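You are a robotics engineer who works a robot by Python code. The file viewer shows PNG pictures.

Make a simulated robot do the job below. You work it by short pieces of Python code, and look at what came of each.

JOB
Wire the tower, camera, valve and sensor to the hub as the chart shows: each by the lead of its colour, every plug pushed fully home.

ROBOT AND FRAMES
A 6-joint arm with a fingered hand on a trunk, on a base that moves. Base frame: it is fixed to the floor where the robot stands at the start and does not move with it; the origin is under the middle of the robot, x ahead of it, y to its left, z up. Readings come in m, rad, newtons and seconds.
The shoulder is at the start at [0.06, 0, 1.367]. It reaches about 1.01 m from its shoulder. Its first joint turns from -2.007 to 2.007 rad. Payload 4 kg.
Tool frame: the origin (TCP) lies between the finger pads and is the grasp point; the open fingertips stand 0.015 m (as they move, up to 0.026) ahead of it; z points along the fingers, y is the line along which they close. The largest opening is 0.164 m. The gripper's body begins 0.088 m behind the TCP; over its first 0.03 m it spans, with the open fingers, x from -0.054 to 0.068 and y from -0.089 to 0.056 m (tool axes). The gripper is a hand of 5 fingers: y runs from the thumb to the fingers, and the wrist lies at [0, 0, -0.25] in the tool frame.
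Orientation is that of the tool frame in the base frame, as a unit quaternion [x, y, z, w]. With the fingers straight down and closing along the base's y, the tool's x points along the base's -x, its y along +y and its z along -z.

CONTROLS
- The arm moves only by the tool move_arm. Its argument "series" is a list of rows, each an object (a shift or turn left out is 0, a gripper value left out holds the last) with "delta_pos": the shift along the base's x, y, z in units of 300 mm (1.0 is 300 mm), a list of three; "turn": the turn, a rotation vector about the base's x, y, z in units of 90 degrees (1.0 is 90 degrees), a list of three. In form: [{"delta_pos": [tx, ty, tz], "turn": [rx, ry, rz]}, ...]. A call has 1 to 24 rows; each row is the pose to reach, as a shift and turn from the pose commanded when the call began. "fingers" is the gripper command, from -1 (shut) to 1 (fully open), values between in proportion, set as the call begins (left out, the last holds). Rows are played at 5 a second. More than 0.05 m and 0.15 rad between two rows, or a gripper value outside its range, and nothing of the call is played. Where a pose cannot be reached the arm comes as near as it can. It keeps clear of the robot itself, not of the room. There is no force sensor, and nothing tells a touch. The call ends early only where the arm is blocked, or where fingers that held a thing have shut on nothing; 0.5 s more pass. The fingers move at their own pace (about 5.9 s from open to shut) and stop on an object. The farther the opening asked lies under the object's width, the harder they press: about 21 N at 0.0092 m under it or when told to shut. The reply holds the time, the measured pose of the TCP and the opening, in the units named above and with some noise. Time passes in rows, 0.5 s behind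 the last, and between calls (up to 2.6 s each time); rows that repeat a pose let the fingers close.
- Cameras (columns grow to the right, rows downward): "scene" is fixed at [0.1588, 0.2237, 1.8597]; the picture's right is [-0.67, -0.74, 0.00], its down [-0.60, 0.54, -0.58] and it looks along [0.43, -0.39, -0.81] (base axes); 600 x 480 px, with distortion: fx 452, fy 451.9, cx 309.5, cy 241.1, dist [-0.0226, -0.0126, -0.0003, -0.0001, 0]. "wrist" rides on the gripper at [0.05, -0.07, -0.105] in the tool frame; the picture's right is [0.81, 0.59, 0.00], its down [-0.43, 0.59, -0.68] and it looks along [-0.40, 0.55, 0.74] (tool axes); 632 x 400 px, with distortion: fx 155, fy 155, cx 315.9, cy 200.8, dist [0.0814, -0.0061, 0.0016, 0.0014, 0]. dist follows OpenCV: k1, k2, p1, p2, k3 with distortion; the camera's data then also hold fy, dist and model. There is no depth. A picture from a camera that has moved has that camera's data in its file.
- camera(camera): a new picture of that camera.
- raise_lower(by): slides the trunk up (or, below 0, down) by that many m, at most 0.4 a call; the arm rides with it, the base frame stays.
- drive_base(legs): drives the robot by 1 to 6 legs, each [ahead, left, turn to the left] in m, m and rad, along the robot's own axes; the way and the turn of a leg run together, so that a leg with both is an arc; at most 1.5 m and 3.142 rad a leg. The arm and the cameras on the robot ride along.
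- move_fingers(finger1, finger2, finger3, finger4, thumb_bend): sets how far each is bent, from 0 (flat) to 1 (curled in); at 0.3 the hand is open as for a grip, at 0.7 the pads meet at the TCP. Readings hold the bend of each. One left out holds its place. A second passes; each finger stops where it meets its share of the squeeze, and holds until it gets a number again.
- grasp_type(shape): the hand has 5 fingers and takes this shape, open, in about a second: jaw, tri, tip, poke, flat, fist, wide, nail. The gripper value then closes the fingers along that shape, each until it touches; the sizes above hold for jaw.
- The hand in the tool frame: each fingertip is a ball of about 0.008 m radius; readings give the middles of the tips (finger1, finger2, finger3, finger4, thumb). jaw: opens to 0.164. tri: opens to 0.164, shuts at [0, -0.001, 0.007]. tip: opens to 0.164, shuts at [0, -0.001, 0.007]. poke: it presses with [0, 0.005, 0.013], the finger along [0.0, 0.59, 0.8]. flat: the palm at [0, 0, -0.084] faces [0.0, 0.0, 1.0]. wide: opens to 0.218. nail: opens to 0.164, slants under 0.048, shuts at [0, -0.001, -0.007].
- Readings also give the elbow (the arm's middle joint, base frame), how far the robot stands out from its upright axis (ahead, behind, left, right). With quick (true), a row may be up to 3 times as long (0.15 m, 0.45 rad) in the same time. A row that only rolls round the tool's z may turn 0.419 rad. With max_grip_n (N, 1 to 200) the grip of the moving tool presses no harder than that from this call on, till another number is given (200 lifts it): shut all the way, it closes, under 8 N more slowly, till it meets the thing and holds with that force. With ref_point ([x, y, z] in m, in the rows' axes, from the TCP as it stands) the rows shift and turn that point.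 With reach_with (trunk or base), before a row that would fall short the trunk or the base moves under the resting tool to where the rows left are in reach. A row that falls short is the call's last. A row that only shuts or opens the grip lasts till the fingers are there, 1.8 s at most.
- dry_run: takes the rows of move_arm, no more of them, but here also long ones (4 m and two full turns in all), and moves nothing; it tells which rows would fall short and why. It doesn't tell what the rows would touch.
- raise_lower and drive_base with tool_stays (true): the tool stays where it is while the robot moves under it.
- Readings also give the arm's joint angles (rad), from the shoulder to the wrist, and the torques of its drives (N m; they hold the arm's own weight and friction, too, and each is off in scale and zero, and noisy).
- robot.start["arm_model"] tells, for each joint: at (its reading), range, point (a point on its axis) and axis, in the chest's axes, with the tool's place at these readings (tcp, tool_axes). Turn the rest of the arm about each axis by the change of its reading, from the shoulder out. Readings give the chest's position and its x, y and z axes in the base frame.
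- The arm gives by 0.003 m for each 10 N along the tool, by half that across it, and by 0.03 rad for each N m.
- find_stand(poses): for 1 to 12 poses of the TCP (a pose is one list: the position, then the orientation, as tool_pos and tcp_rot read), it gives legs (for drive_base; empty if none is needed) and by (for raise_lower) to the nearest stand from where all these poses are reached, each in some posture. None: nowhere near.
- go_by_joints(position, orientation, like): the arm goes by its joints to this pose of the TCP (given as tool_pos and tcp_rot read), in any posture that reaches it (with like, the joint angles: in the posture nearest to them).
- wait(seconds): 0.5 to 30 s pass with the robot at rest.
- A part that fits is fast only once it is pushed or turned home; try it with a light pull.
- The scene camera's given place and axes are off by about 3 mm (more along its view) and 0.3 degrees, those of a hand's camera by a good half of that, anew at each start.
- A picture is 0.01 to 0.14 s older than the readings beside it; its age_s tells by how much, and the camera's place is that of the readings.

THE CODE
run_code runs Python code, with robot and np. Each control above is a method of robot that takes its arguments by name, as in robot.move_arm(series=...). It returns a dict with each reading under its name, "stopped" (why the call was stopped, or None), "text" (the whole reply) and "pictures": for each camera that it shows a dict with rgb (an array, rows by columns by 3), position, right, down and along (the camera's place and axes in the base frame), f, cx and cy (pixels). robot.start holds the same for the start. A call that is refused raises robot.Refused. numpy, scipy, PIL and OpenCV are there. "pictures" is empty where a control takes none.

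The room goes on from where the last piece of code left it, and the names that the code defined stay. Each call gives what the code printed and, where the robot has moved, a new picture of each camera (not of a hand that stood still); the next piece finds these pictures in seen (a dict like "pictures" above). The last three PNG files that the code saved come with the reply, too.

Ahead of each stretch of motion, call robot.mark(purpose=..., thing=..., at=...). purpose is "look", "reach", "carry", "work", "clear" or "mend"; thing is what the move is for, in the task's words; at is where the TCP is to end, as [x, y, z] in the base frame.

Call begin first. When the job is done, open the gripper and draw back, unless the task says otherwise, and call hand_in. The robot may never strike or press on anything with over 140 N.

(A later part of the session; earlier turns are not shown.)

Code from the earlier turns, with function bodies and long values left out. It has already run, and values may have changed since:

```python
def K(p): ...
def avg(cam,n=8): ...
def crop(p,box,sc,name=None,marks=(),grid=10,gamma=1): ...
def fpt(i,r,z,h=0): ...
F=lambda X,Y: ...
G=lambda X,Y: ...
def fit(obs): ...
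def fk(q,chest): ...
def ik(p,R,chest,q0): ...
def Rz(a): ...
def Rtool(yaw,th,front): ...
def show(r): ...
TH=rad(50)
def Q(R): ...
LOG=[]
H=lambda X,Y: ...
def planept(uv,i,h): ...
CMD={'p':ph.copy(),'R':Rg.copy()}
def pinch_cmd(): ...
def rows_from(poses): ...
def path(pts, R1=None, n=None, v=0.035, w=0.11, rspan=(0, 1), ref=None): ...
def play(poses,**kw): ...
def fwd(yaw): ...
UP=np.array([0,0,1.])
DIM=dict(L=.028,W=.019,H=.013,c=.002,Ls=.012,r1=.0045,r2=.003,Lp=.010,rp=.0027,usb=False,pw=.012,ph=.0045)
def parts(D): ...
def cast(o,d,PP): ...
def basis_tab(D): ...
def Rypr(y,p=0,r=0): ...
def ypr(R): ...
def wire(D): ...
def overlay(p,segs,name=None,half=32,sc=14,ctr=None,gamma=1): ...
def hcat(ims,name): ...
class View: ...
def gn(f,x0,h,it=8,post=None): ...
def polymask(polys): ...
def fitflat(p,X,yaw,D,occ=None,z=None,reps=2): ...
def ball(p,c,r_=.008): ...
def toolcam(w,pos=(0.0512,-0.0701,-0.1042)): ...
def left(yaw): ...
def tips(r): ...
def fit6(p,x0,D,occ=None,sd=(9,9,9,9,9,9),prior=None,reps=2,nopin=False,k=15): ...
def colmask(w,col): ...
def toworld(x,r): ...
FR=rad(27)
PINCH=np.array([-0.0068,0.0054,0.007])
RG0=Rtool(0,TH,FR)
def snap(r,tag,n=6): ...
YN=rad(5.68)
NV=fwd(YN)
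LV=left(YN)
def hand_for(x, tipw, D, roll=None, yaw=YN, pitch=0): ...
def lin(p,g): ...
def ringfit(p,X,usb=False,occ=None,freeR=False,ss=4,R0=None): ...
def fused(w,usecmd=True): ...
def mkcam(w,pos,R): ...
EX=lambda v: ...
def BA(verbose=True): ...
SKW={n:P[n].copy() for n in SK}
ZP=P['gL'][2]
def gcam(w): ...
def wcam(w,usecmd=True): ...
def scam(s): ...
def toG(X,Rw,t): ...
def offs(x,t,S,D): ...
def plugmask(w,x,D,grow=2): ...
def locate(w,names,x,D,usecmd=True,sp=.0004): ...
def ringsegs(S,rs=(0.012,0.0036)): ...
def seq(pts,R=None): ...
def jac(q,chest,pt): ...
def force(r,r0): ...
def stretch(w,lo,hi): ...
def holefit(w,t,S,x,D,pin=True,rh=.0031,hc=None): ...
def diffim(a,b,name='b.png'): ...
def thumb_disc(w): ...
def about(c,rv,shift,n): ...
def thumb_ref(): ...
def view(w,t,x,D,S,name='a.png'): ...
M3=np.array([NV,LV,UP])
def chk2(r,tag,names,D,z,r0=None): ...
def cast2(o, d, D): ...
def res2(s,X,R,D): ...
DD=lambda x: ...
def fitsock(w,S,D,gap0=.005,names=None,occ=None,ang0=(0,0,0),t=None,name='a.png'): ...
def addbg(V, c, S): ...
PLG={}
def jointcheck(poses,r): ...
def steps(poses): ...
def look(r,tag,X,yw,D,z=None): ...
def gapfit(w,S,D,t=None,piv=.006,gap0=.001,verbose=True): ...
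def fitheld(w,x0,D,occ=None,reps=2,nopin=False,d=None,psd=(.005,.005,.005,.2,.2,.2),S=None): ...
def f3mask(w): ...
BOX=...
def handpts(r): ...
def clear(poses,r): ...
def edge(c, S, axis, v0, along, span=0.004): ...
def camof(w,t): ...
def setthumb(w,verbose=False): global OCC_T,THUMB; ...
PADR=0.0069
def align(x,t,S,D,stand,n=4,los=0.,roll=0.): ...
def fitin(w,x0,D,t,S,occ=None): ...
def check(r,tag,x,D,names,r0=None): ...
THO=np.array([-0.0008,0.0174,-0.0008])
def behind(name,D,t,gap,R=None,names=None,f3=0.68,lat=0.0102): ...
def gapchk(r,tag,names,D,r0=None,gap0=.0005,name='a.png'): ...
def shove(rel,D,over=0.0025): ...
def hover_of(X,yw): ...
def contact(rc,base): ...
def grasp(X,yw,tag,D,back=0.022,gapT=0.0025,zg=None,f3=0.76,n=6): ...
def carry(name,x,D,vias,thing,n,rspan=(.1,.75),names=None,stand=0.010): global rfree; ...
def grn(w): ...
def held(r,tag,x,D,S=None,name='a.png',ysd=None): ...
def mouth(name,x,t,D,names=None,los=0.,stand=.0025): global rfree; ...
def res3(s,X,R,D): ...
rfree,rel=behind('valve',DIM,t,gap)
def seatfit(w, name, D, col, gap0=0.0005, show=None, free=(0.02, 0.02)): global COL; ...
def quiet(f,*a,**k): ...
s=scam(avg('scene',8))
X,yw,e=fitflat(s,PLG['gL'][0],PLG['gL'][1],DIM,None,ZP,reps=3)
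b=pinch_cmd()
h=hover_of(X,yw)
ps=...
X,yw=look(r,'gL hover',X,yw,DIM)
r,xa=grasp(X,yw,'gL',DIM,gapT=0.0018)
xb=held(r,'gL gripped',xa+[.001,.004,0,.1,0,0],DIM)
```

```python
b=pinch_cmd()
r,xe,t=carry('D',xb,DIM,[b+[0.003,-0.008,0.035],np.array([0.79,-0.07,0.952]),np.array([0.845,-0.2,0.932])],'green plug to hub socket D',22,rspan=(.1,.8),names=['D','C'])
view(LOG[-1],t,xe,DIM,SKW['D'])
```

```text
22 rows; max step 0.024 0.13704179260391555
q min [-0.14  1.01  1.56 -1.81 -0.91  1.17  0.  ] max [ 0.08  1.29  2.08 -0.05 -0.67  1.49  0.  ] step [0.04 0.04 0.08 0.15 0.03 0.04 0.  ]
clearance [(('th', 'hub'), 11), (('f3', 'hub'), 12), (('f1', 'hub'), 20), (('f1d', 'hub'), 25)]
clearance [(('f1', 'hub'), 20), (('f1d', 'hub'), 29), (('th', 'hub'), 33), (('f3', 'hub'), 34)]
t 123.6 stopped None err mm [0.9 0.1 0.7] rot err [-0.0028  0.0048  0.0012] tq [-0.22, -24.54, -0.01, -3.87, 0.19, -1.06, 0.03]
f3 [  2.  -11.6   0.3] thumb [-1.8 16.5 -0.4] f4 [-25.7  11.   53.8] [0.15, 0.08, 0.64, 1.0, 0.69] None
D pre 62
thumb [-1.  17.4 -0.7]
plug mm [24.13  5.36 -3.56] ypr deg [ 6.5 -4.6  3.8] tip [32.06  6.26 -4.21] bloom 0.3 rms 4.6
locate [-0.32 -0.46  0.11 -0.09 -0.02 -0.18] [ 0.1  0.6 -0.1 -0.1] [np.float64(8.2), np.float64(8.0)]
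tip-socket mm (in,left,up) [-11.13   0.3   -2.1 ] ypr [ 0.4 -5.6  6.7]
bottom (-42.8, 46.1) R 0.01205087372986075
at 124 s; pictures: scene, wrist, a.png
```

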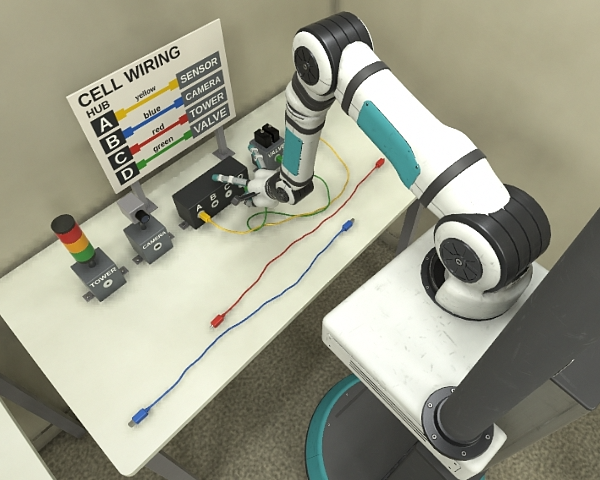

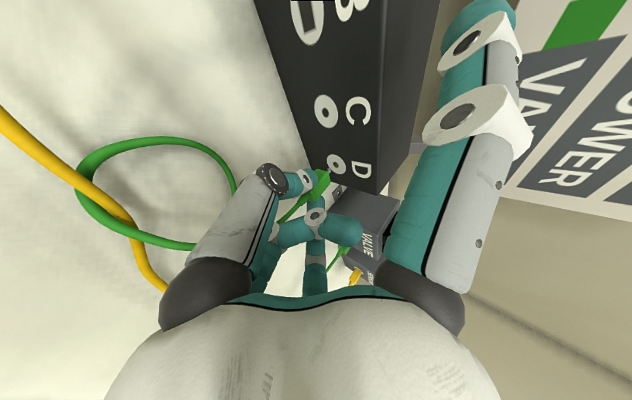

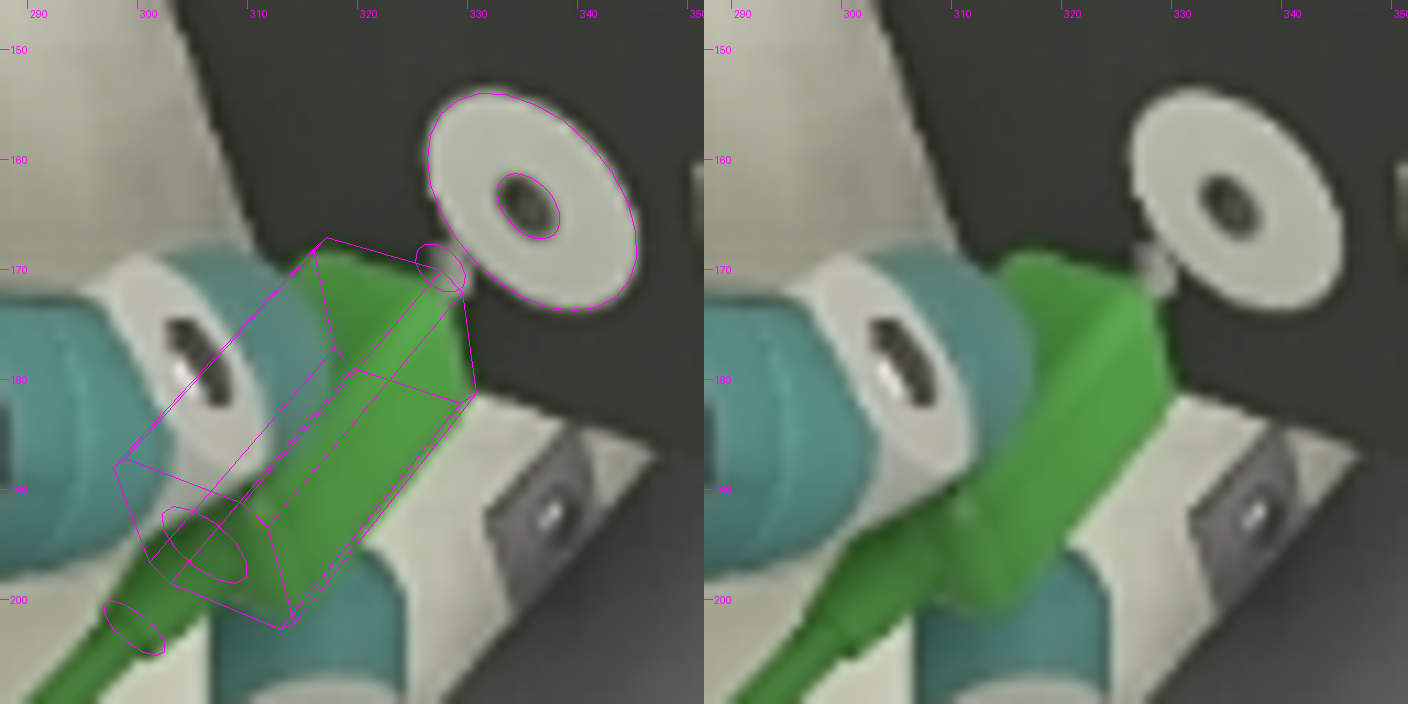

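```python
w=LOG[-1];S=SKW['D']
for ysd in(.003,.2):
    x=fitheld(w,np.r_[xb[:3],np.radians([6.5,-2,0])],DIM,nopin=False,S=S,reps=3,psd=(.005,.005,.005,ysd,.2,.2));offs(x,t,S,DIM)
    if ysd<.1: x1=x
view(w,t,x1,DIM,S);view(w,t,x,DIM,S,'b.png');print(PADR)
```

```text
plug mm [24.4   5.45 -3.05] ypr deg [ 6.6 -3.2  2.4] tip [32.33  6.37 -3.5 ] bloom 0.14 rms 4.9
tip-socket mm (in,left,up) [-10.83   0.34  -1.39] ypr [ 0.5 -4.1  5.2]
plug mm [23.6   6.54 -2.2 ] ypr deg [ 9.6 -1.5  2.2] tip [31.49  7.88 -2.41] bloom 0.11 rms 4.9
tip-socket mm (in,left,up) [-11.49   1.87  -0.22] ypr [ 3.4 -2.3  5.1]
0.0069
at 124 s; pictures: a.png, b.png
```

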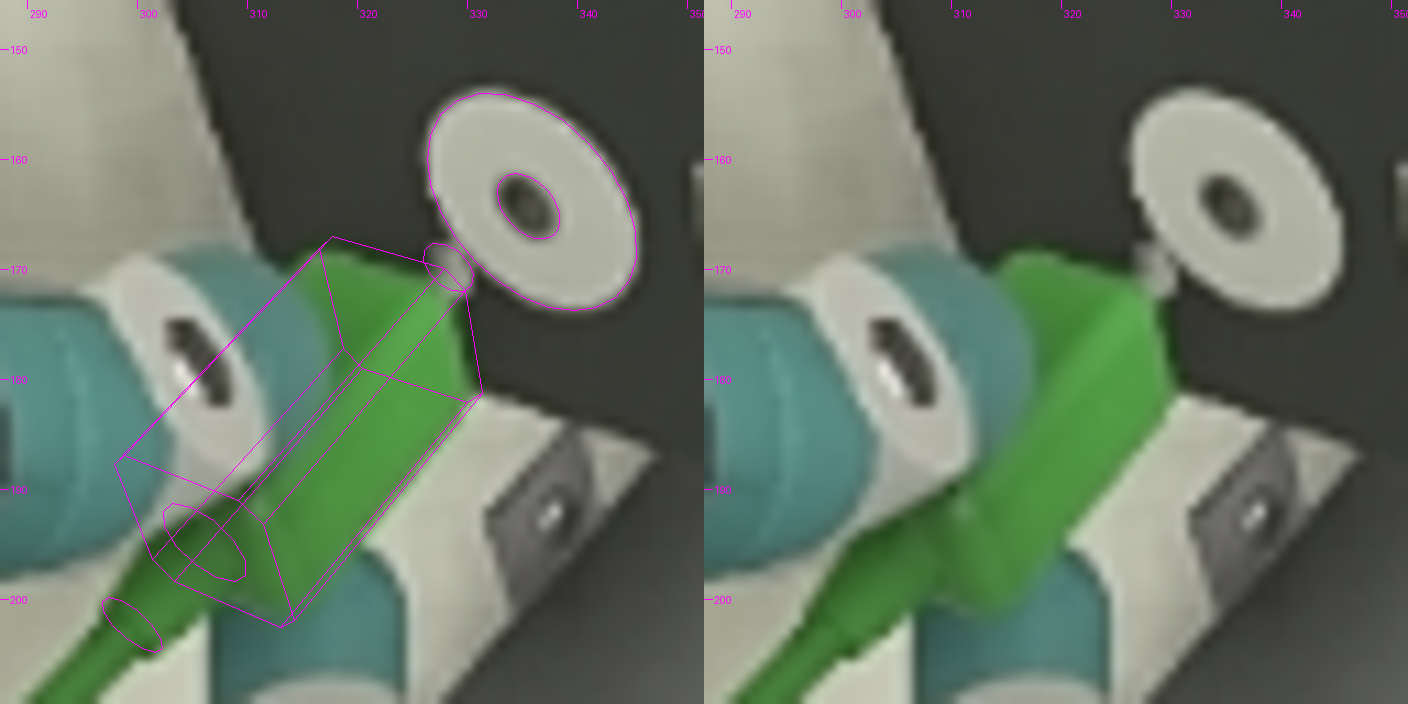

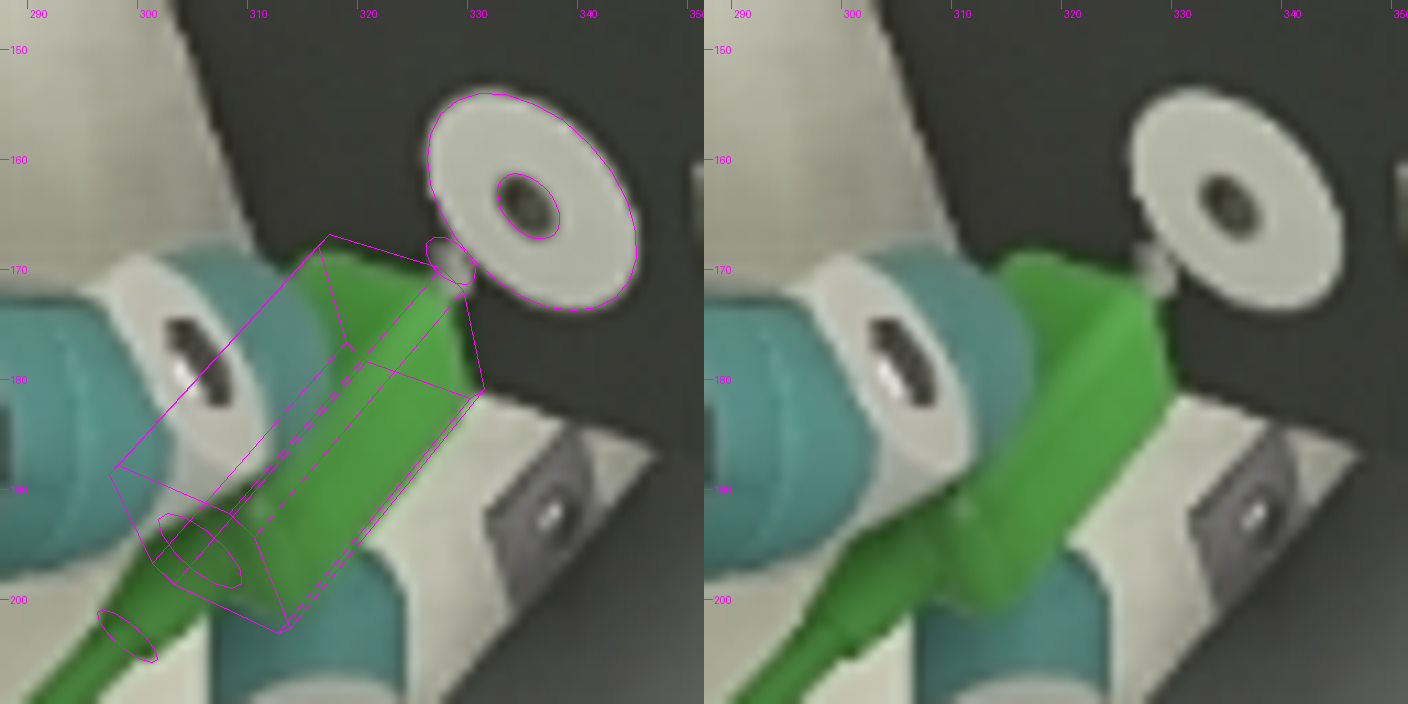

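```python
xe=.7*x1+.3*x
r,xf,t,d=mouth('D',xe,t,DIM,names=['D','C']);offs(xe,t,S,DIM)
```

```text
t 124.7 stopped None err mm [-0.4 -0.2  0.5] rot err [-0.0022  0.0014  0.0024] tq [-0.4, -24.76, -0.24, -3.57, 0.12, -1.14, 0.05]
f3 [  2.  -11.6   0.3] thumb [-1.8 16.5 -0.4] f4 [-25.7  11.   53.8] [0.15, 0.08, 0.64, 1.0, 0.69] None
D mouth 63
thumb [-1.1 17.4 -0.6]
plug mm [23.79  5.78 -2.58] ypr deg [ 7.6 -2.3  4.1] tip [31.71  6.84 -2.9 ] bloom 0.39 rms 4.1
locate [-0.45 -0.7   0.47  0.07 -0.11 -0.47] [-0.1  1.1  0.2 -0.3] [np.float64(7.7), np.float64(8.5)]
tip-socket mm (in,left,up) [-3.71 -0.33  0.9 ] ypr [0.  0.6 1.7]
tip-socket mm (in,left,up) [-3.33 -0.41  0.65] ypr [-0.1  0.2 -0. ]
at 125 s; pictures: scene, wrist, a.png
```

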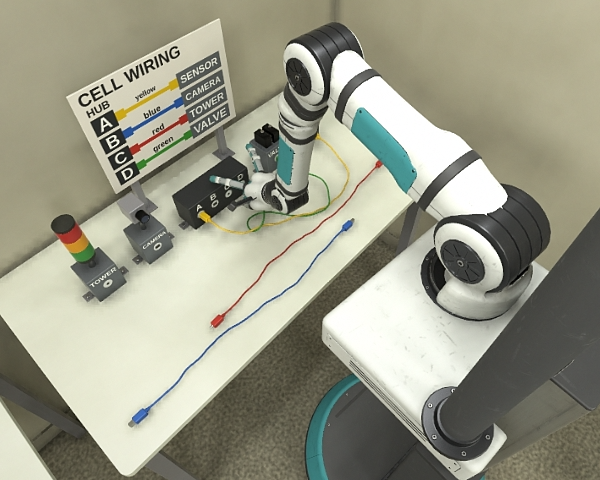

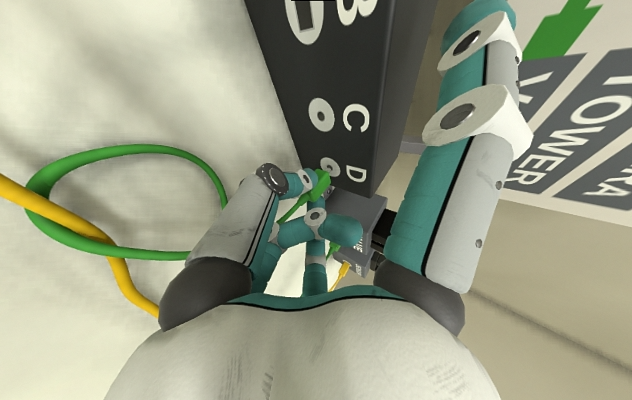

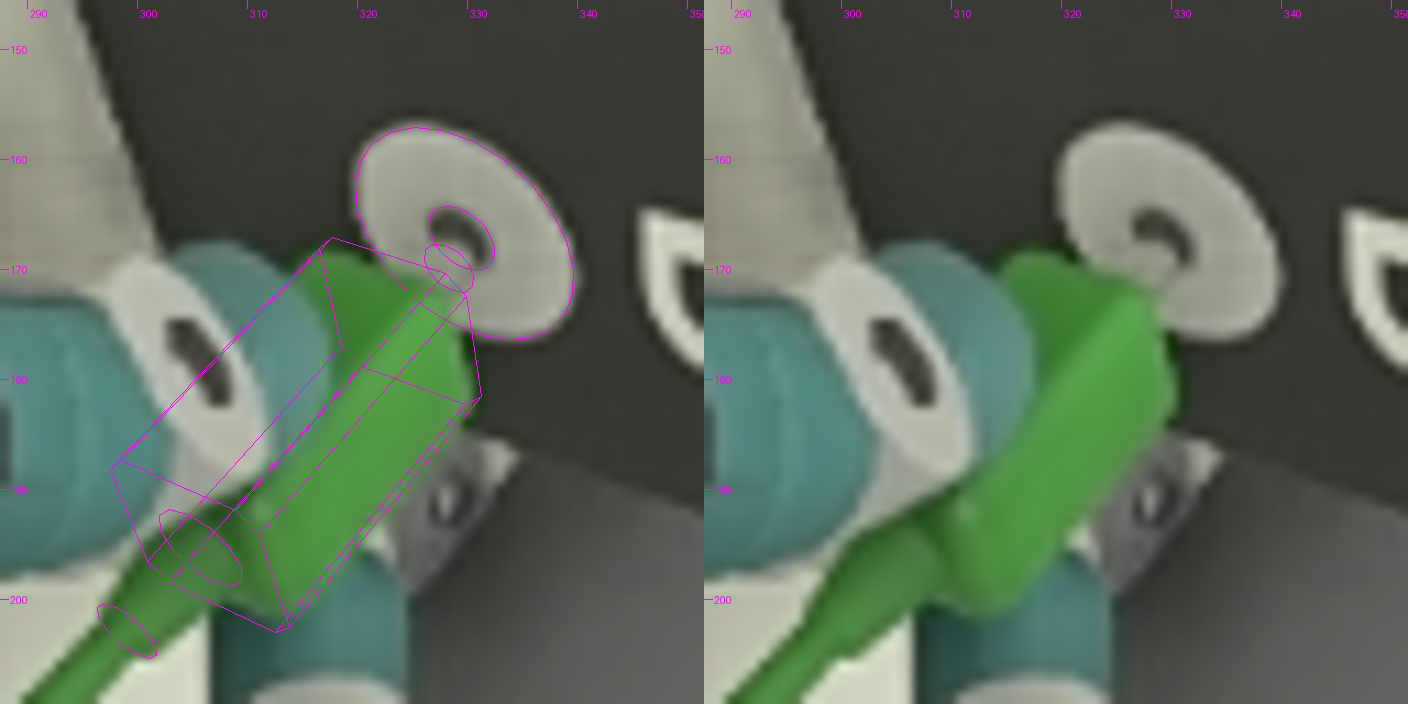

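```python
def push(name,x,d,D,thing,names=None,depth=.010,up=.0015):
    b=pinch_cmd()-d
    ps=seq([b+k*depth*NV+u*up*UP for k,u in((-.1,0),(.1,0),(.4,.1),(.7,.55),(1,1))]);assert clear(ps,r)>.004
    robot.mark(purpose='work',thing=thing,at=ps[-1][0].tolist())
    r_=play(ps);xi,t,gap=check(r_,name+' in',x-[.003,0,0,0,0,0],D,names or [name],rfree);z=gapfit(LOG[-1],SKW[name],D,gap0=gap,piv=.002)
    print('pinch rel',(M3@(t[0]+t[1]@PINCH-SKW[name])*1000).round(1));return r_,xi,t,gap
d=(d+offs(xe,t,S,DIM))/2
r,xi,t,gap=push('D',xf,d,DIM,'green plug into hub socket D',['D','C'])
```

```text
tip-socket mm (in,left,up) [-3.33 -0.41  0.65] ypr [-0.1  0.2 -0. ]
clearance [(('f3', 'hub'), 13), (('th', 'hub'), 13), (('f1', 'hub'), 15), (('f1d', 'hub'), 19)]
t 126.1 stopped None err mm [-1.7 -0.  -0.7] rot err [-0.0028  0.0049 -0.0029] tq [-0.37, -26.67, 0.15, -6.82, 0.07, -1.56, 0.05]
f3 [  1.2 -11.2  -0.1] thumb [-0.8 15.6 -0. ] f4 [-25.7  11.   53.8] [0.15, 0.08, 0.64, 1.0, 0.68] None
force by hand N (in,left,up) [ 8.2 -1.4 -4.3] res [ 0.2  1.6  0.2 -0.1 -0.6 -0.2]
D in 64
thumb [-1.2 17.2 -0.4]
locate [-0.46 -0.27  0.18  0.05  0.   -0.17] [-0.2  0.4  0.1 -0.2] [np.float64(5.8), np.float64(9.4)]
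plug mm [18.66  3.45 -5.06] ypr deg [ 2.8 -7.9  3.6] tip [26.58  3.83 -6.16] bloom 0.9 rms 4.8
tip-socket mm (in,left,up) [ 2.81 -2.12 -2.36] ypr [-5.2 -5.   1.4]
IN: plug mm [18.56  4.78 -3.34] [ 6.8 -3.6  5.8] gap,left,up [ 5.13 -0.08 -0.07] ypr to socket [-1.  -0.8  3.4] rms 4.7
D in GAP 5.2 yaw,roll [-0.   5.1] bloom 0.25 rms 4.3
pinch rel [-24.3  -2.1   2.5]
at 126 s; pictures: scene, wrist, a.png
```

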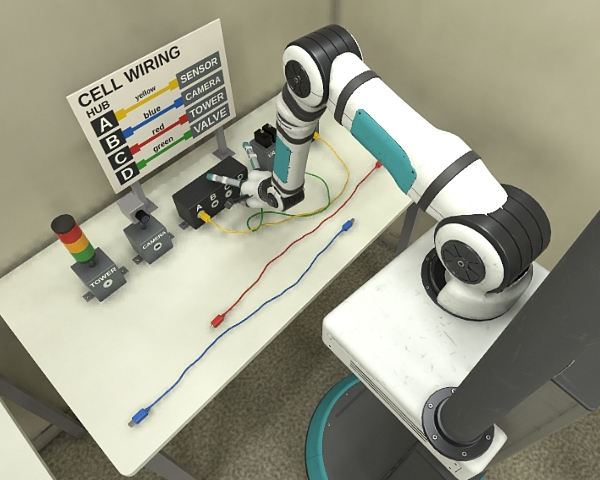

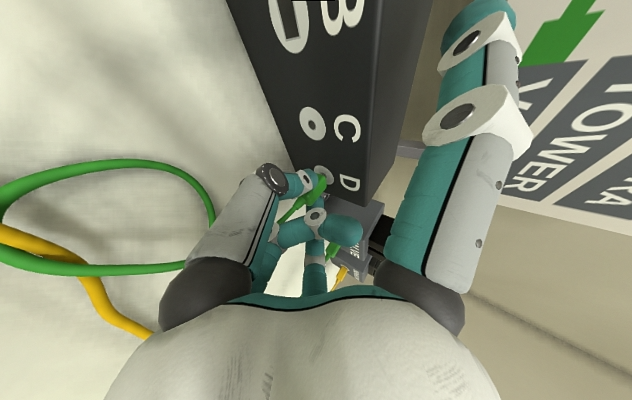

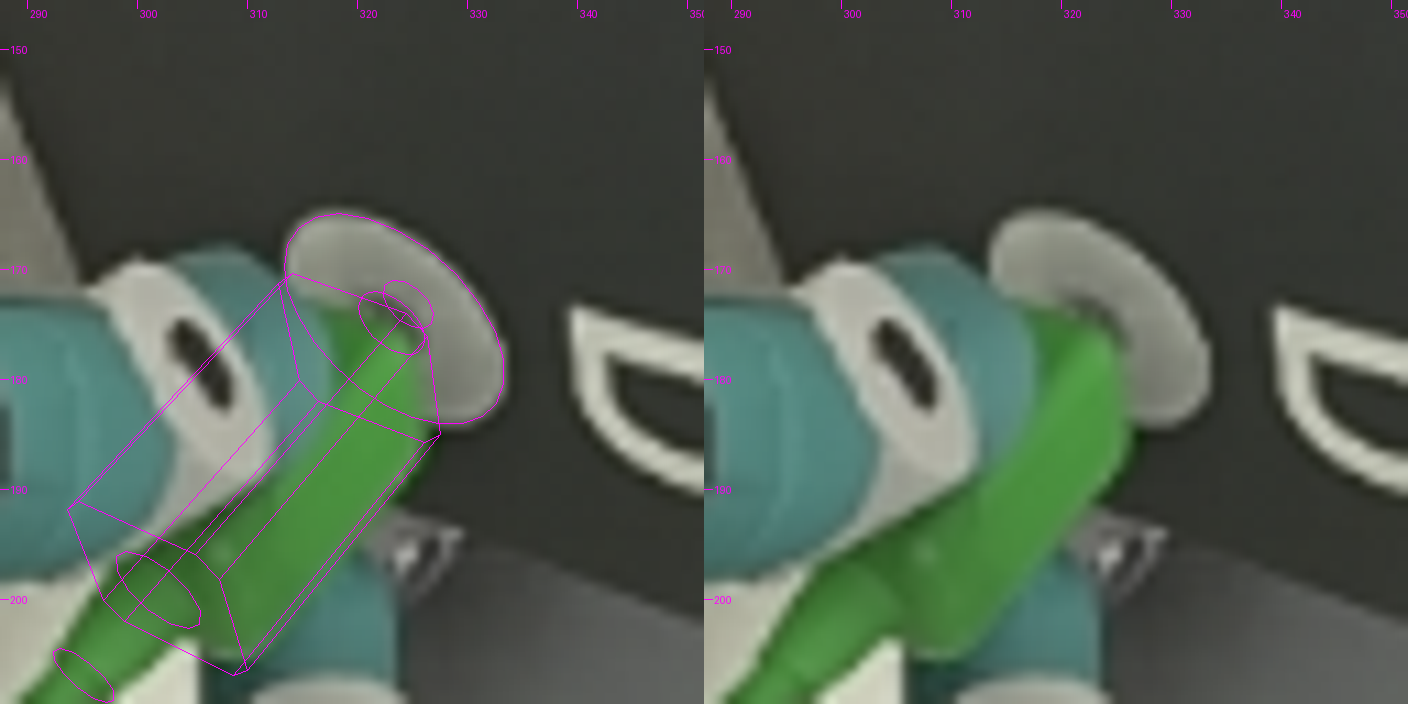

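```python
def deeper(name,xi,D,names=None,depth=.0035,f3=.78):
    robot.move_fingers(finger3=f3);b=pinch_cmd()
    r_=play(seq([b+.45*depth*NV+.0008*UP,b+.8*depth*NV-.0012*LV+.0012*UP,b+depth*NV-.001*LV+.0004*UP]))
    xi,t,gap=check(r_,name+' in2',xi-[.001,0,0,0,0,0],D,names or [name],rfree);gapfit(LOG[-1],SKW[name],D,gap0=gap,piv=.002)
    print('pinch rel',(M3@(t[0]+t[1]@PINCH-SKW[name])*1000).round(1));return r_,xi,t,gap
r,xi,t,gap=deeper('D',xi,DIM,['D','C'])
```

```text
t 128.4 stopped None err mm [-3.  -0.8 -1.4] rot err [-0.0021  0.0081 -0.0009] tq [-0.49, -27.68, 0.01, -8.69, 0.02, -1.94, 0.0]
f3 [  0.9 -10.1  -0. ] thumb [-1.3 16.7 -0. ] f4 [-25.7  11.   53.8] [0.15, 0.08, 0.64, 1.0, 0.69] None
force by hand N (in,left,up) [12.5 -2.  -5.9] res [ 0.4  1.7  0.3 -0.3 -0.7  0.4]
D in2 65
thumb [-1.  17.4 -0.7]
locate [-0.48 -0.23  0.57 -0.13 -0.05 -0.09] [ 0.3  0.7 -0.1 -0.3] [np.float64(8.0), np.float64(9.0)]
plug mm [17.08  5.32 -3.05] ypr deg [ 9.1 -3.7  8.3] tip [24.97  6.58 -3.57] bloom 0.27 rms 3.8
tip-socket mm (in,left,up) [3.51 0.1  0.09] ypr [ 1.4 -1.2  6. ]
IN: plug mm [17.02  5.27 -3.14] [ 9.  -3.8  8.5] gap,left,up [ 4.55 -0.03  0.06] ypr to socket [ 1.4 -1.4  6.2] rms 3.7
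D in2 GAP 4.26 yaw,roll [2.2 6.7] bloom 0.43 rms 3.9
pinch rel [-22.2  -3.    2.7]
at 130 s; pictures: scene, wrist, a.png
```

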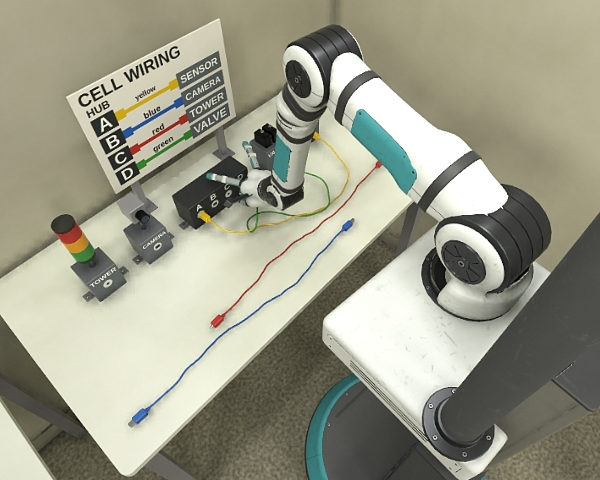

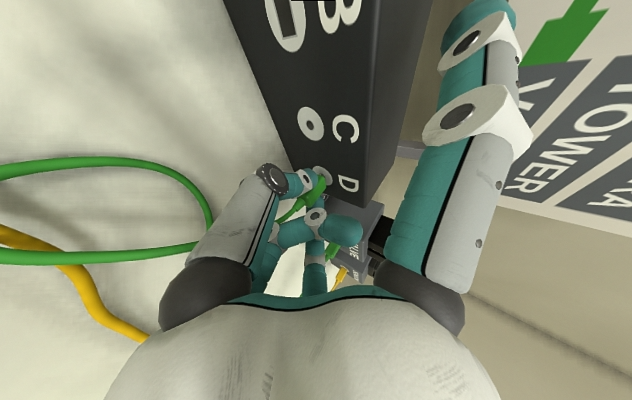

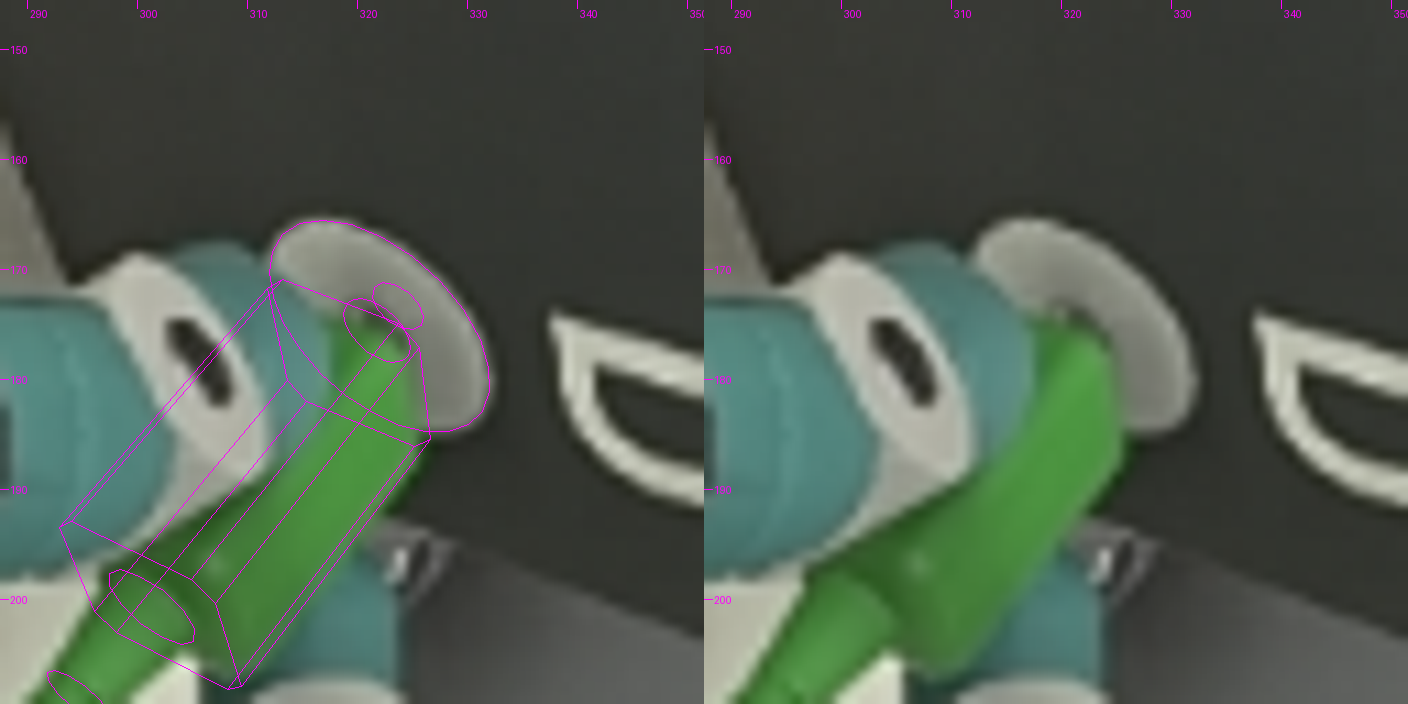

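```python
def behind(name,D,t,gap,R=None,names=None,f3=0.68,lat=0.0102,f3o=.61,tho=.668):
    S=SKW[name];r=robot.move_fingers(finger3=f3o,thumb_bend=tho); tips(r)
    ref=PINCH+RG0.T@THO;th0=M3@(CMD['p']+CMD['R']@ref-S);print('from',th0*1000)
    e=-(gap+D['L']+0.0095);wl=max(th0[1],D['W']/2+.0075)
    r=play(path([S+(e+0.009)*NV+wl*LV,S+e*NV+lat*LV+0.0003*UP],R,n=5,ref=ref,rspan=(0,.7))); r0=r
    r=robot.move_fingers(finger3=f3,thumb_bend=.69); tips(r); print(r['time'])
    w=snap(r,name+' behind'); setthumb(w); t=locate(w,names or [name],toG(S-gap*NV,Rypr(YN),fused(w)),D);w['t']=t
    z=gapfit(w,S,D,gap0=gap);rel=M3@(t[0]+t[1]@thumb_ref()-S);print('thumb rel',(rel*1000).round(1),'f3 rel',(M3@(t[0]+t[1]@r['fingertips'][2]-S)*1000).round(1));view(w,t,toG(S-z[0]*NV,Rypr(YN+z[1],0,z[2]),t),D,S)
    return r,rel,z
def shove(rel,D,over=0.007,lat=.0102):
    b=pinch_cmd();L_=-rel[0]-D['L']+over
    return play(seq([b+k*L_*NV+(0.0003-rel[2])*UP+(lat-rel[1])*LV+k*0.0008*UP for k in(.2,.42,.64,.84,1)]))
RSH=Rtool(YN-np.radians(4),TH,FR)
robot.mark(purpose='work',thing='press the green plug home in hub socket D',at=(CMD['p']-0.015*NV).tolist())
rfree,rel,z=behind('D',DIM,t,gap,RSH,['D','C'])
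if abs(rel[1]-.0102)<.003 and abs(rel[2])<.003 and z[0]<.0065 and abs(z[1])<.09:
    r=shove(rel,DIM); z,t=gapchk(r,'D home',['D','C'],DIM,rfree,name='b.png');quiet(seatfit,LOG[-1],'D',DIM,'g')
```

```text
f3 [ -0.3 -17.8   0.6] thumb [-2.6 22.6 -2.6] f4 [-25.7  11.   53.8] [0.15, 0.08, 0.61, 1.0, 0.66] None
from [-16.3534  14.4786   1.4037]
t 133.2 stopped None err mm [ 0.5 -0.1  0.4] rot err [-0.005  -0.0054 -0.0028] tq [-0.44, -23.36, 0.15, -4.49, 0.19, -0.93, -0.03]
f3 [ 1.9 -3.7  1.2] thumb [-2.  18.2 -1.2] f4 [-25.7  11.   53.8] [0.15, 0.08, 0.68, 1.0, 0.68] None
134.6
D behind 66
thumb [-2.1 20.4 -1.7]
locate [-0.12 -0.4   0.45  0.07 -0.17 -0.3 ] [ 0.1  0.7  0.1 -0.2] [np.float64(7.5), np.float64(7.0)]
D behind GAP 3.69 yaw,roll [2.  6.4] bloom 0.17 rms 4.2
thumb rel [-45.7  12.7  -0.1] f3 rel [-43.4 -11.7   2.9]
t 136.2 stopped None err mm [-12.    0.3  -2.9] rot err [0.0032 0.017  0.0012] tq [-0.43, -34.32, 0.16, -17.13, 0.37, -4.36, 0.18]
f3 [-0.4 -2.   0.9] thumb [-1.7 18.  -1.8] f4 [-25.7  11.   53.8] [0.15, 0.08, 0.69, 1.0, 0.69] None
force by hand N (in,left,up) [24.7 -4.1 -3.8] res [ 0.6  2.4  0.6 -0.3 -0.8 -4.3]
D home 67
thumb [-0.9 19.  -1.8]
locate [-0.15  0.03 -0.14  0.06  0.03 -0.06] [-0.2  0.1  0.1 -0. ] [np.float64(3.7), np.float64(8.2)]
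D home GAP -0.11 yaw,roll [ 0.2 11. ] bloom 0.17 rms 4.1
thumb rel [-34.4  10.2  -1.9] f3 rel [-35.2 -10.9   0.7]
D home D SEAT gap -0.05 yaw,roll,pitch [ 0.1 11.3  0.1] bloom 0.13 rms 4.1
at 136 s; pictures: scene, wrist, a.png, b.png
```

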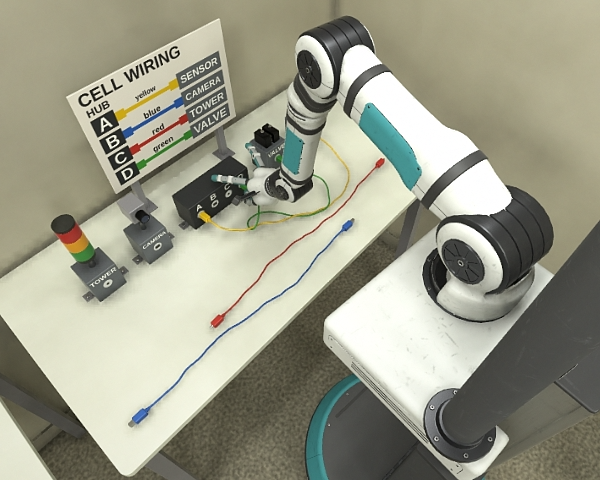

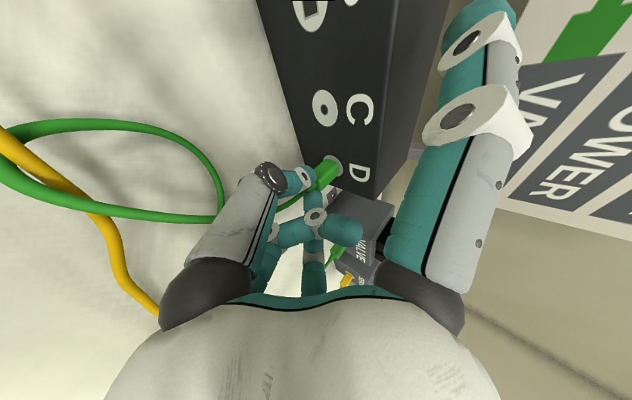

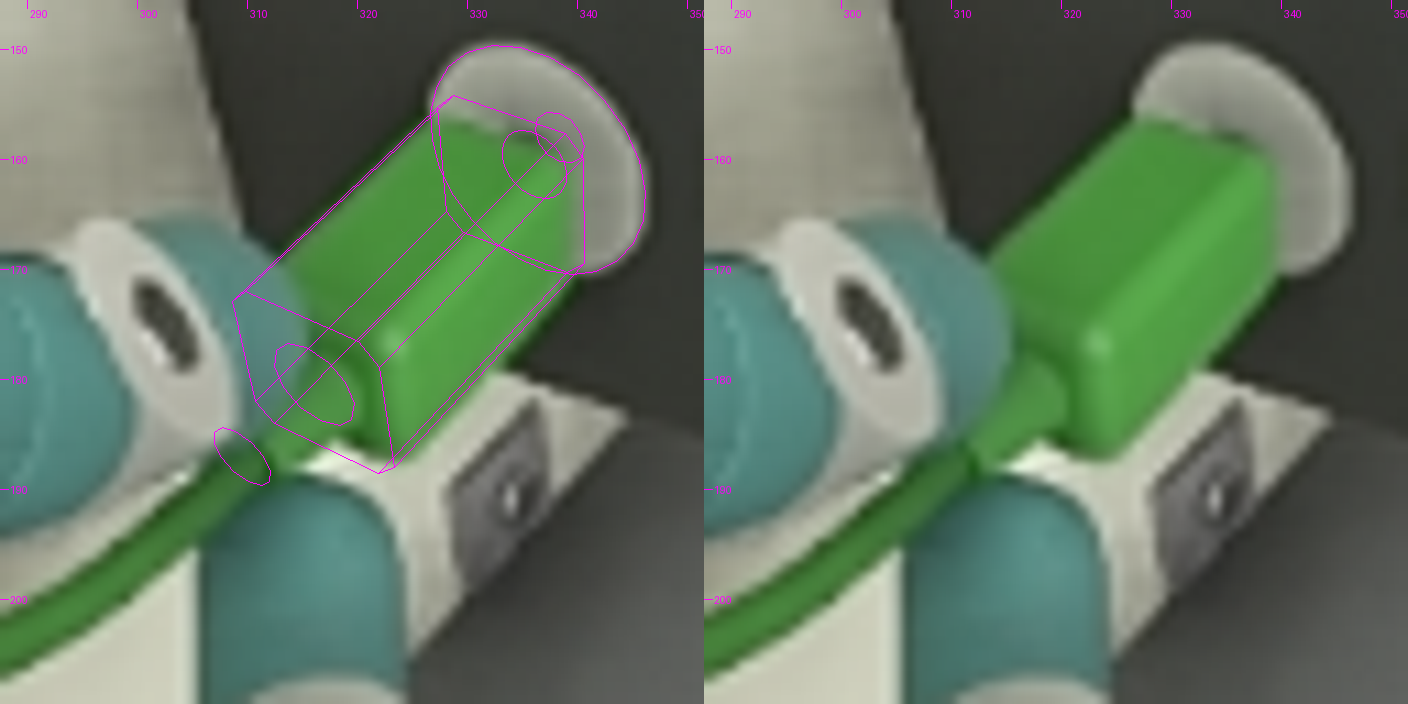

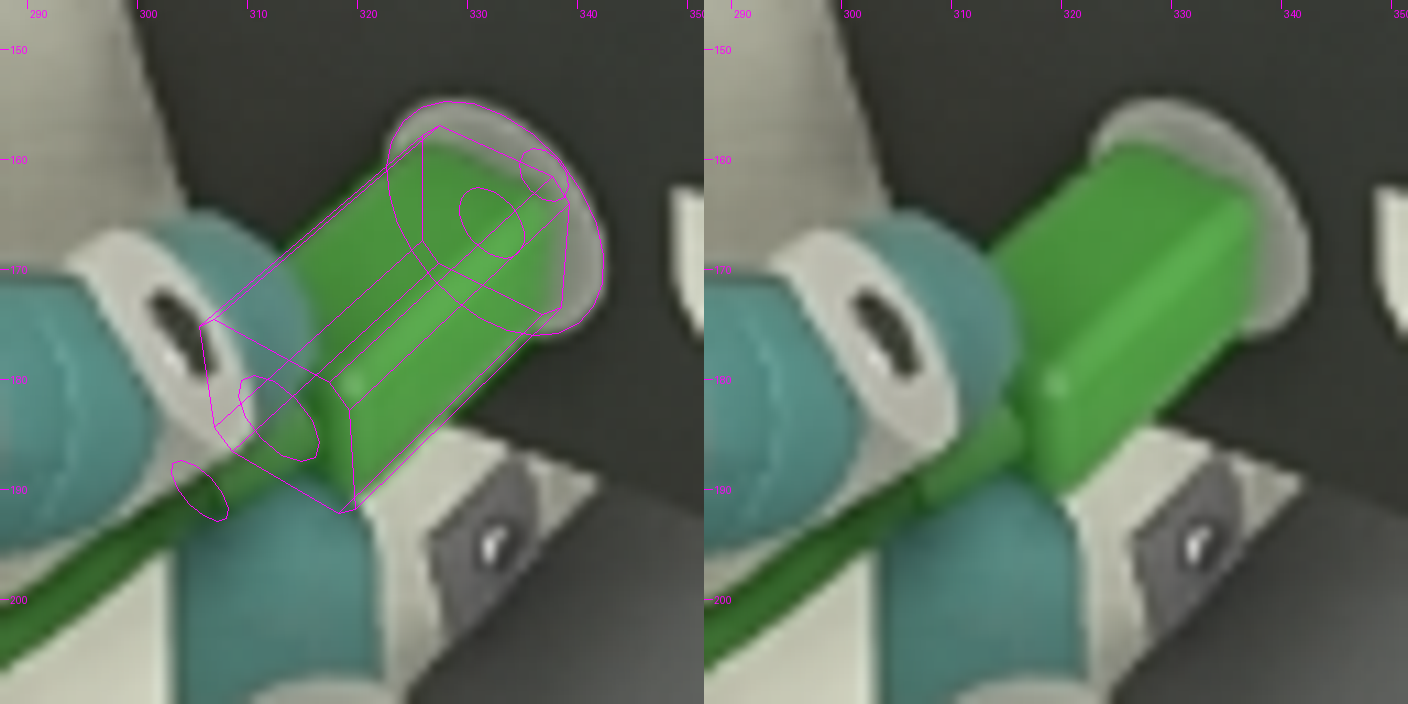

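```python
def backoff(name,D,col,names=None,back=.021):
    b=pinch_cmd();robot.mark(purpose='clear',thing='plug in '+name,at=(CMD['p']-back*NV).tolist())
    r=play(seq([b+k*(-back*NV-0.001*UP) for k in(.3,.65,1)]))
    z,t=gapchk(r,name+' free',names or [name],D,rfree);quiet(seatfit,LOG[-1],name,D,col);return r,t
r,t=backoff('D',DIM,'g',['D','C'])
s=scam(avg('scene',8));COL='r'
X,yw,e=fitflat(s,PLG['rR'][0],PLG['rR'][1],DIM,None,ZP,reps=3);print(X,np.degrees(yw),e)
hcat([crop(s,(180,130,400,290),5),overlay(s,X+wire(DIM)@Rypr(yw).T,half=16,sc=14)],'b.png')
```

```text
t 137.2 stopped None err mm [1.3 0.9 0.7] rot err [ 0.0018 -0.001  -0.0002] tq [1.75, -24.34, -0.08, -4.65, 0.65, -1.06, 0.14]
f3 [ 1.2 -6.3  1.3] thumb [-1.7 11.4  2.5] f4 [-25.7  11.   53.8] [0.15, 0.08, 0.67, 1.0, 0.72] None
force by hand N (in,left,up) [-0.2 -3.3  0.9] res [ 0.3 -0.6 -0.1 -0.3  0.3 -1.8]
D free 68
thumb [-0.6 13.6  1.5]
locate [-0.57 -0.19 -0.    0.24  0.05 -0.29] [-0.6  0.5  0.4 -0.3] [np.float64(7.8), np.float64(8.1)]
D free GAP 1.16 yaw,roll [ 2.7 12.2] bloom 0.18 rms 4.1
thumb rel [-42.9   4.7   3.4] f3 rel [-42.5 -15.2   3.1]
D free D SEAT gap 1.15 yaw,roll,pitch [ 2.5 12.1 -0.9] bloom 0.15 rms 4.1
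[ 0.7685 -0.6287  0.8688] -81.03732641919657 4.66740043431294
at 137 s; pictures: scene, wrist, a.png, b.png
```

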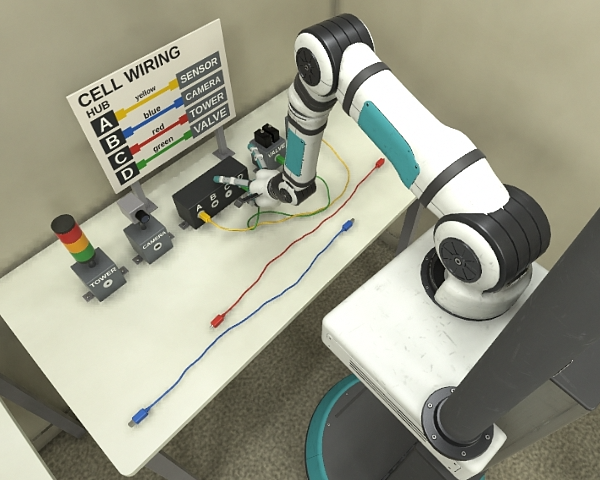

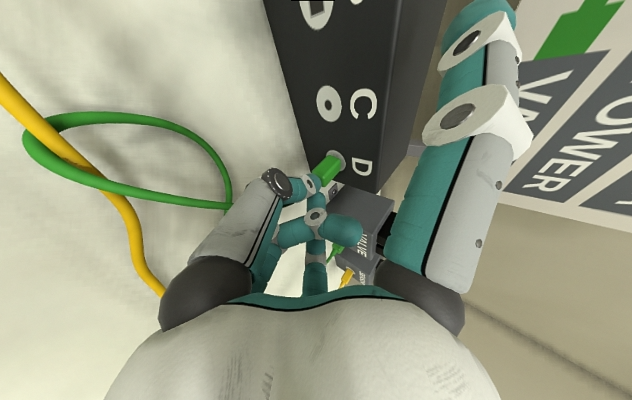

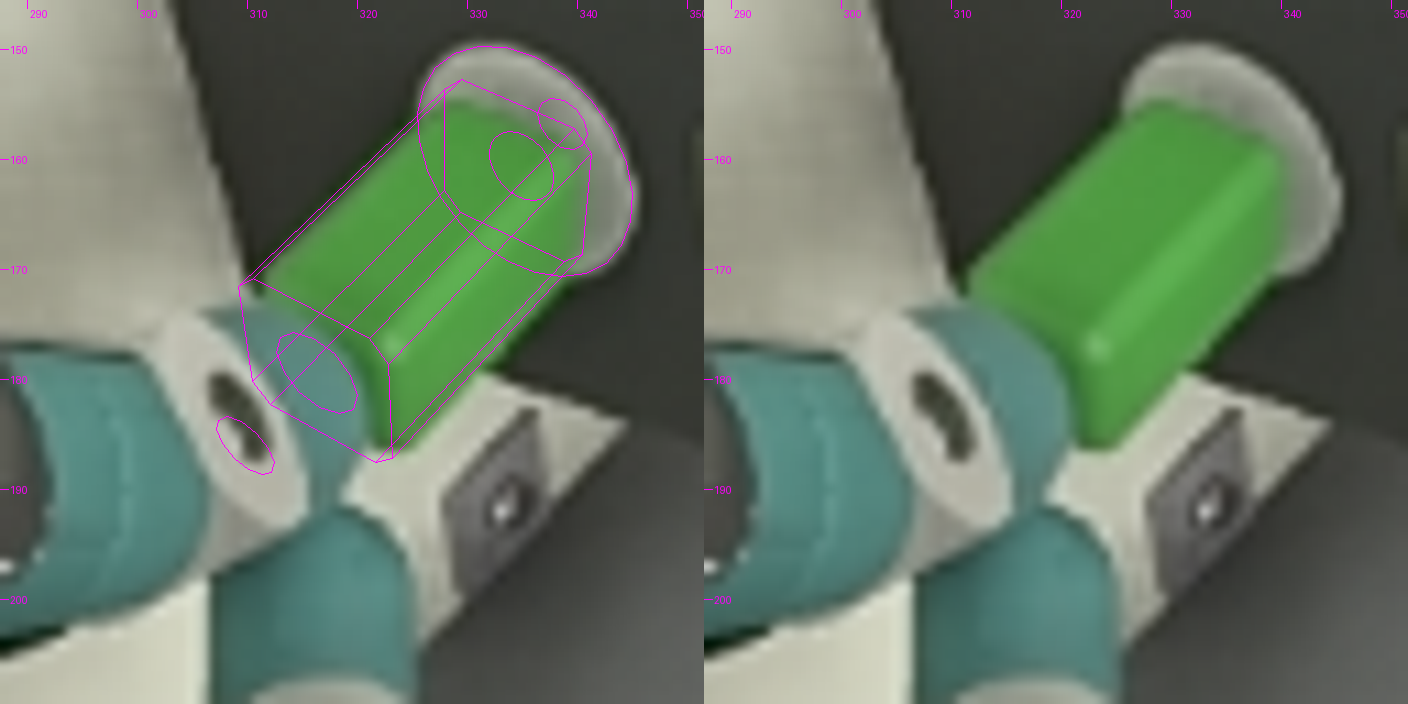

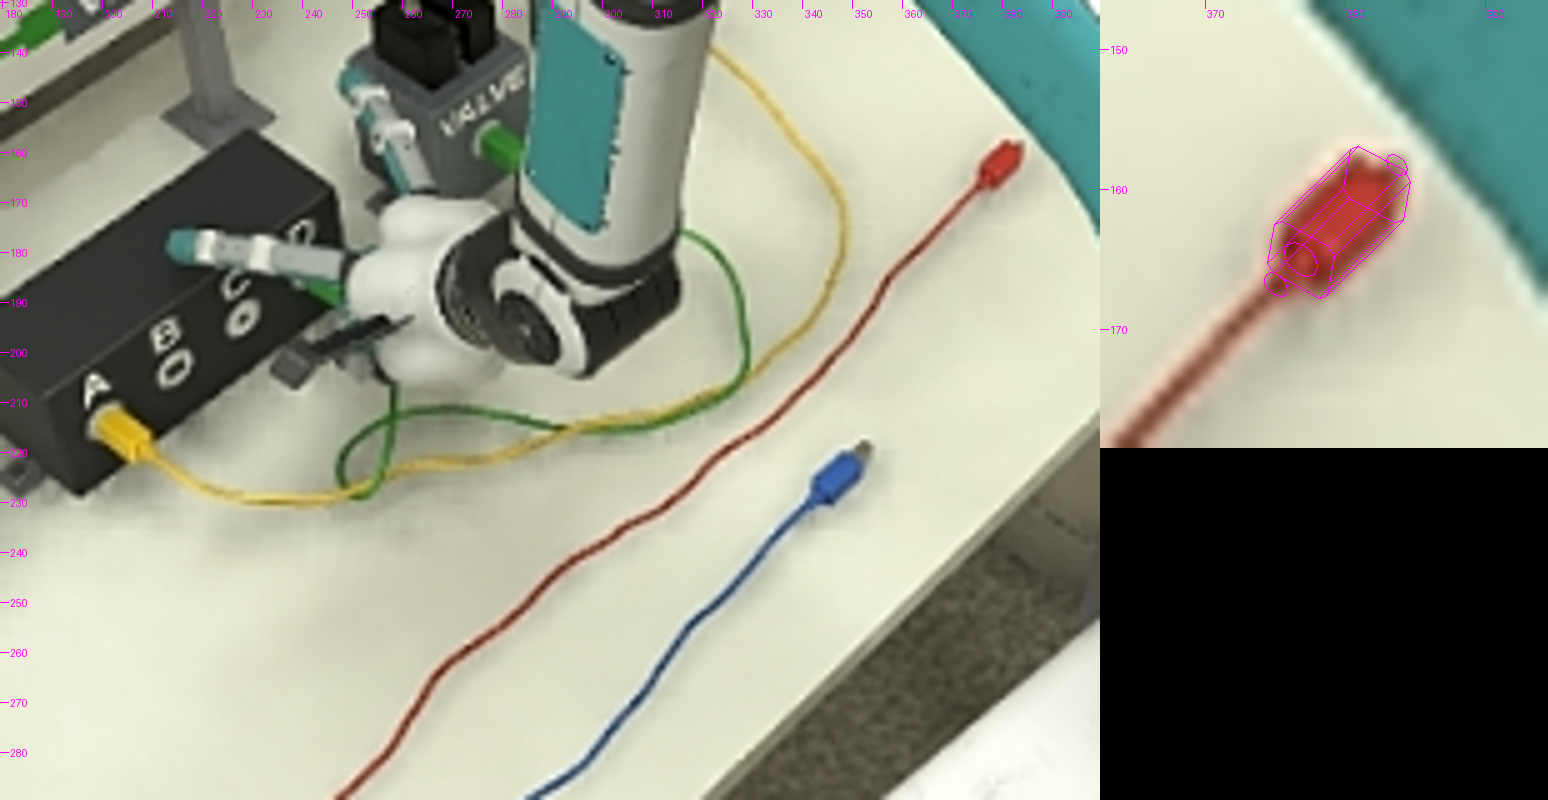

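```python
PLG['rR']=(X,yw);COL='g'
robot.mark(purpose='mend',thing='press the green plug home in hub socket D again',at=(CMD['p']+0.02*NV).tolist())
r=robot.move_fingers(thumb_bend=0.69)
z,t=gapchk(r,'D reset',['D','C'],DIM,rfree);rel=M3@(t[0]+t[1]@thumb_ref()-SKW['D'])
if abs(rel[1]-.0102)<.0035 and abs(rel[2])<.003:
    r=shove(rel,DIM); z,t=gapchk(r,'D home2',['D','C'],DIM,rfree,name='b.png');quiet(seatfit,LOG[-1],'D',DIM,'g')
```

```text
f3 [ 1.2 -4.   1.2] thumb [-1.  15.4  0.7] f4 [-25.7  11.   53.8] [0.15, 0.08, 0.68, 1.0, 0.69] None
force by hand N (in,left,up) [ 2.  -1.6 -1.4] res [-0.4 -0.5 -0.1  0.2  0.2 -1. ]
D reset 69
thumb [-0.7 16.4 -0.2]
locate [-0.07  0.06 -0.09  0.11  0.03 -0.08] [-0.3  0.   0.2 -0. ] [np.float64(4.9), np.float64(9.0)]
D reset GAP 0.66 yaw,roll [ 3.4 13. ] bloom 0.15 rms 3.9
thumb rel [-43.3   6.7   1.7] f3 rel [-42.8 -13.8   3. ]
at 139 s; pictures: scene, wrist, a.png
```

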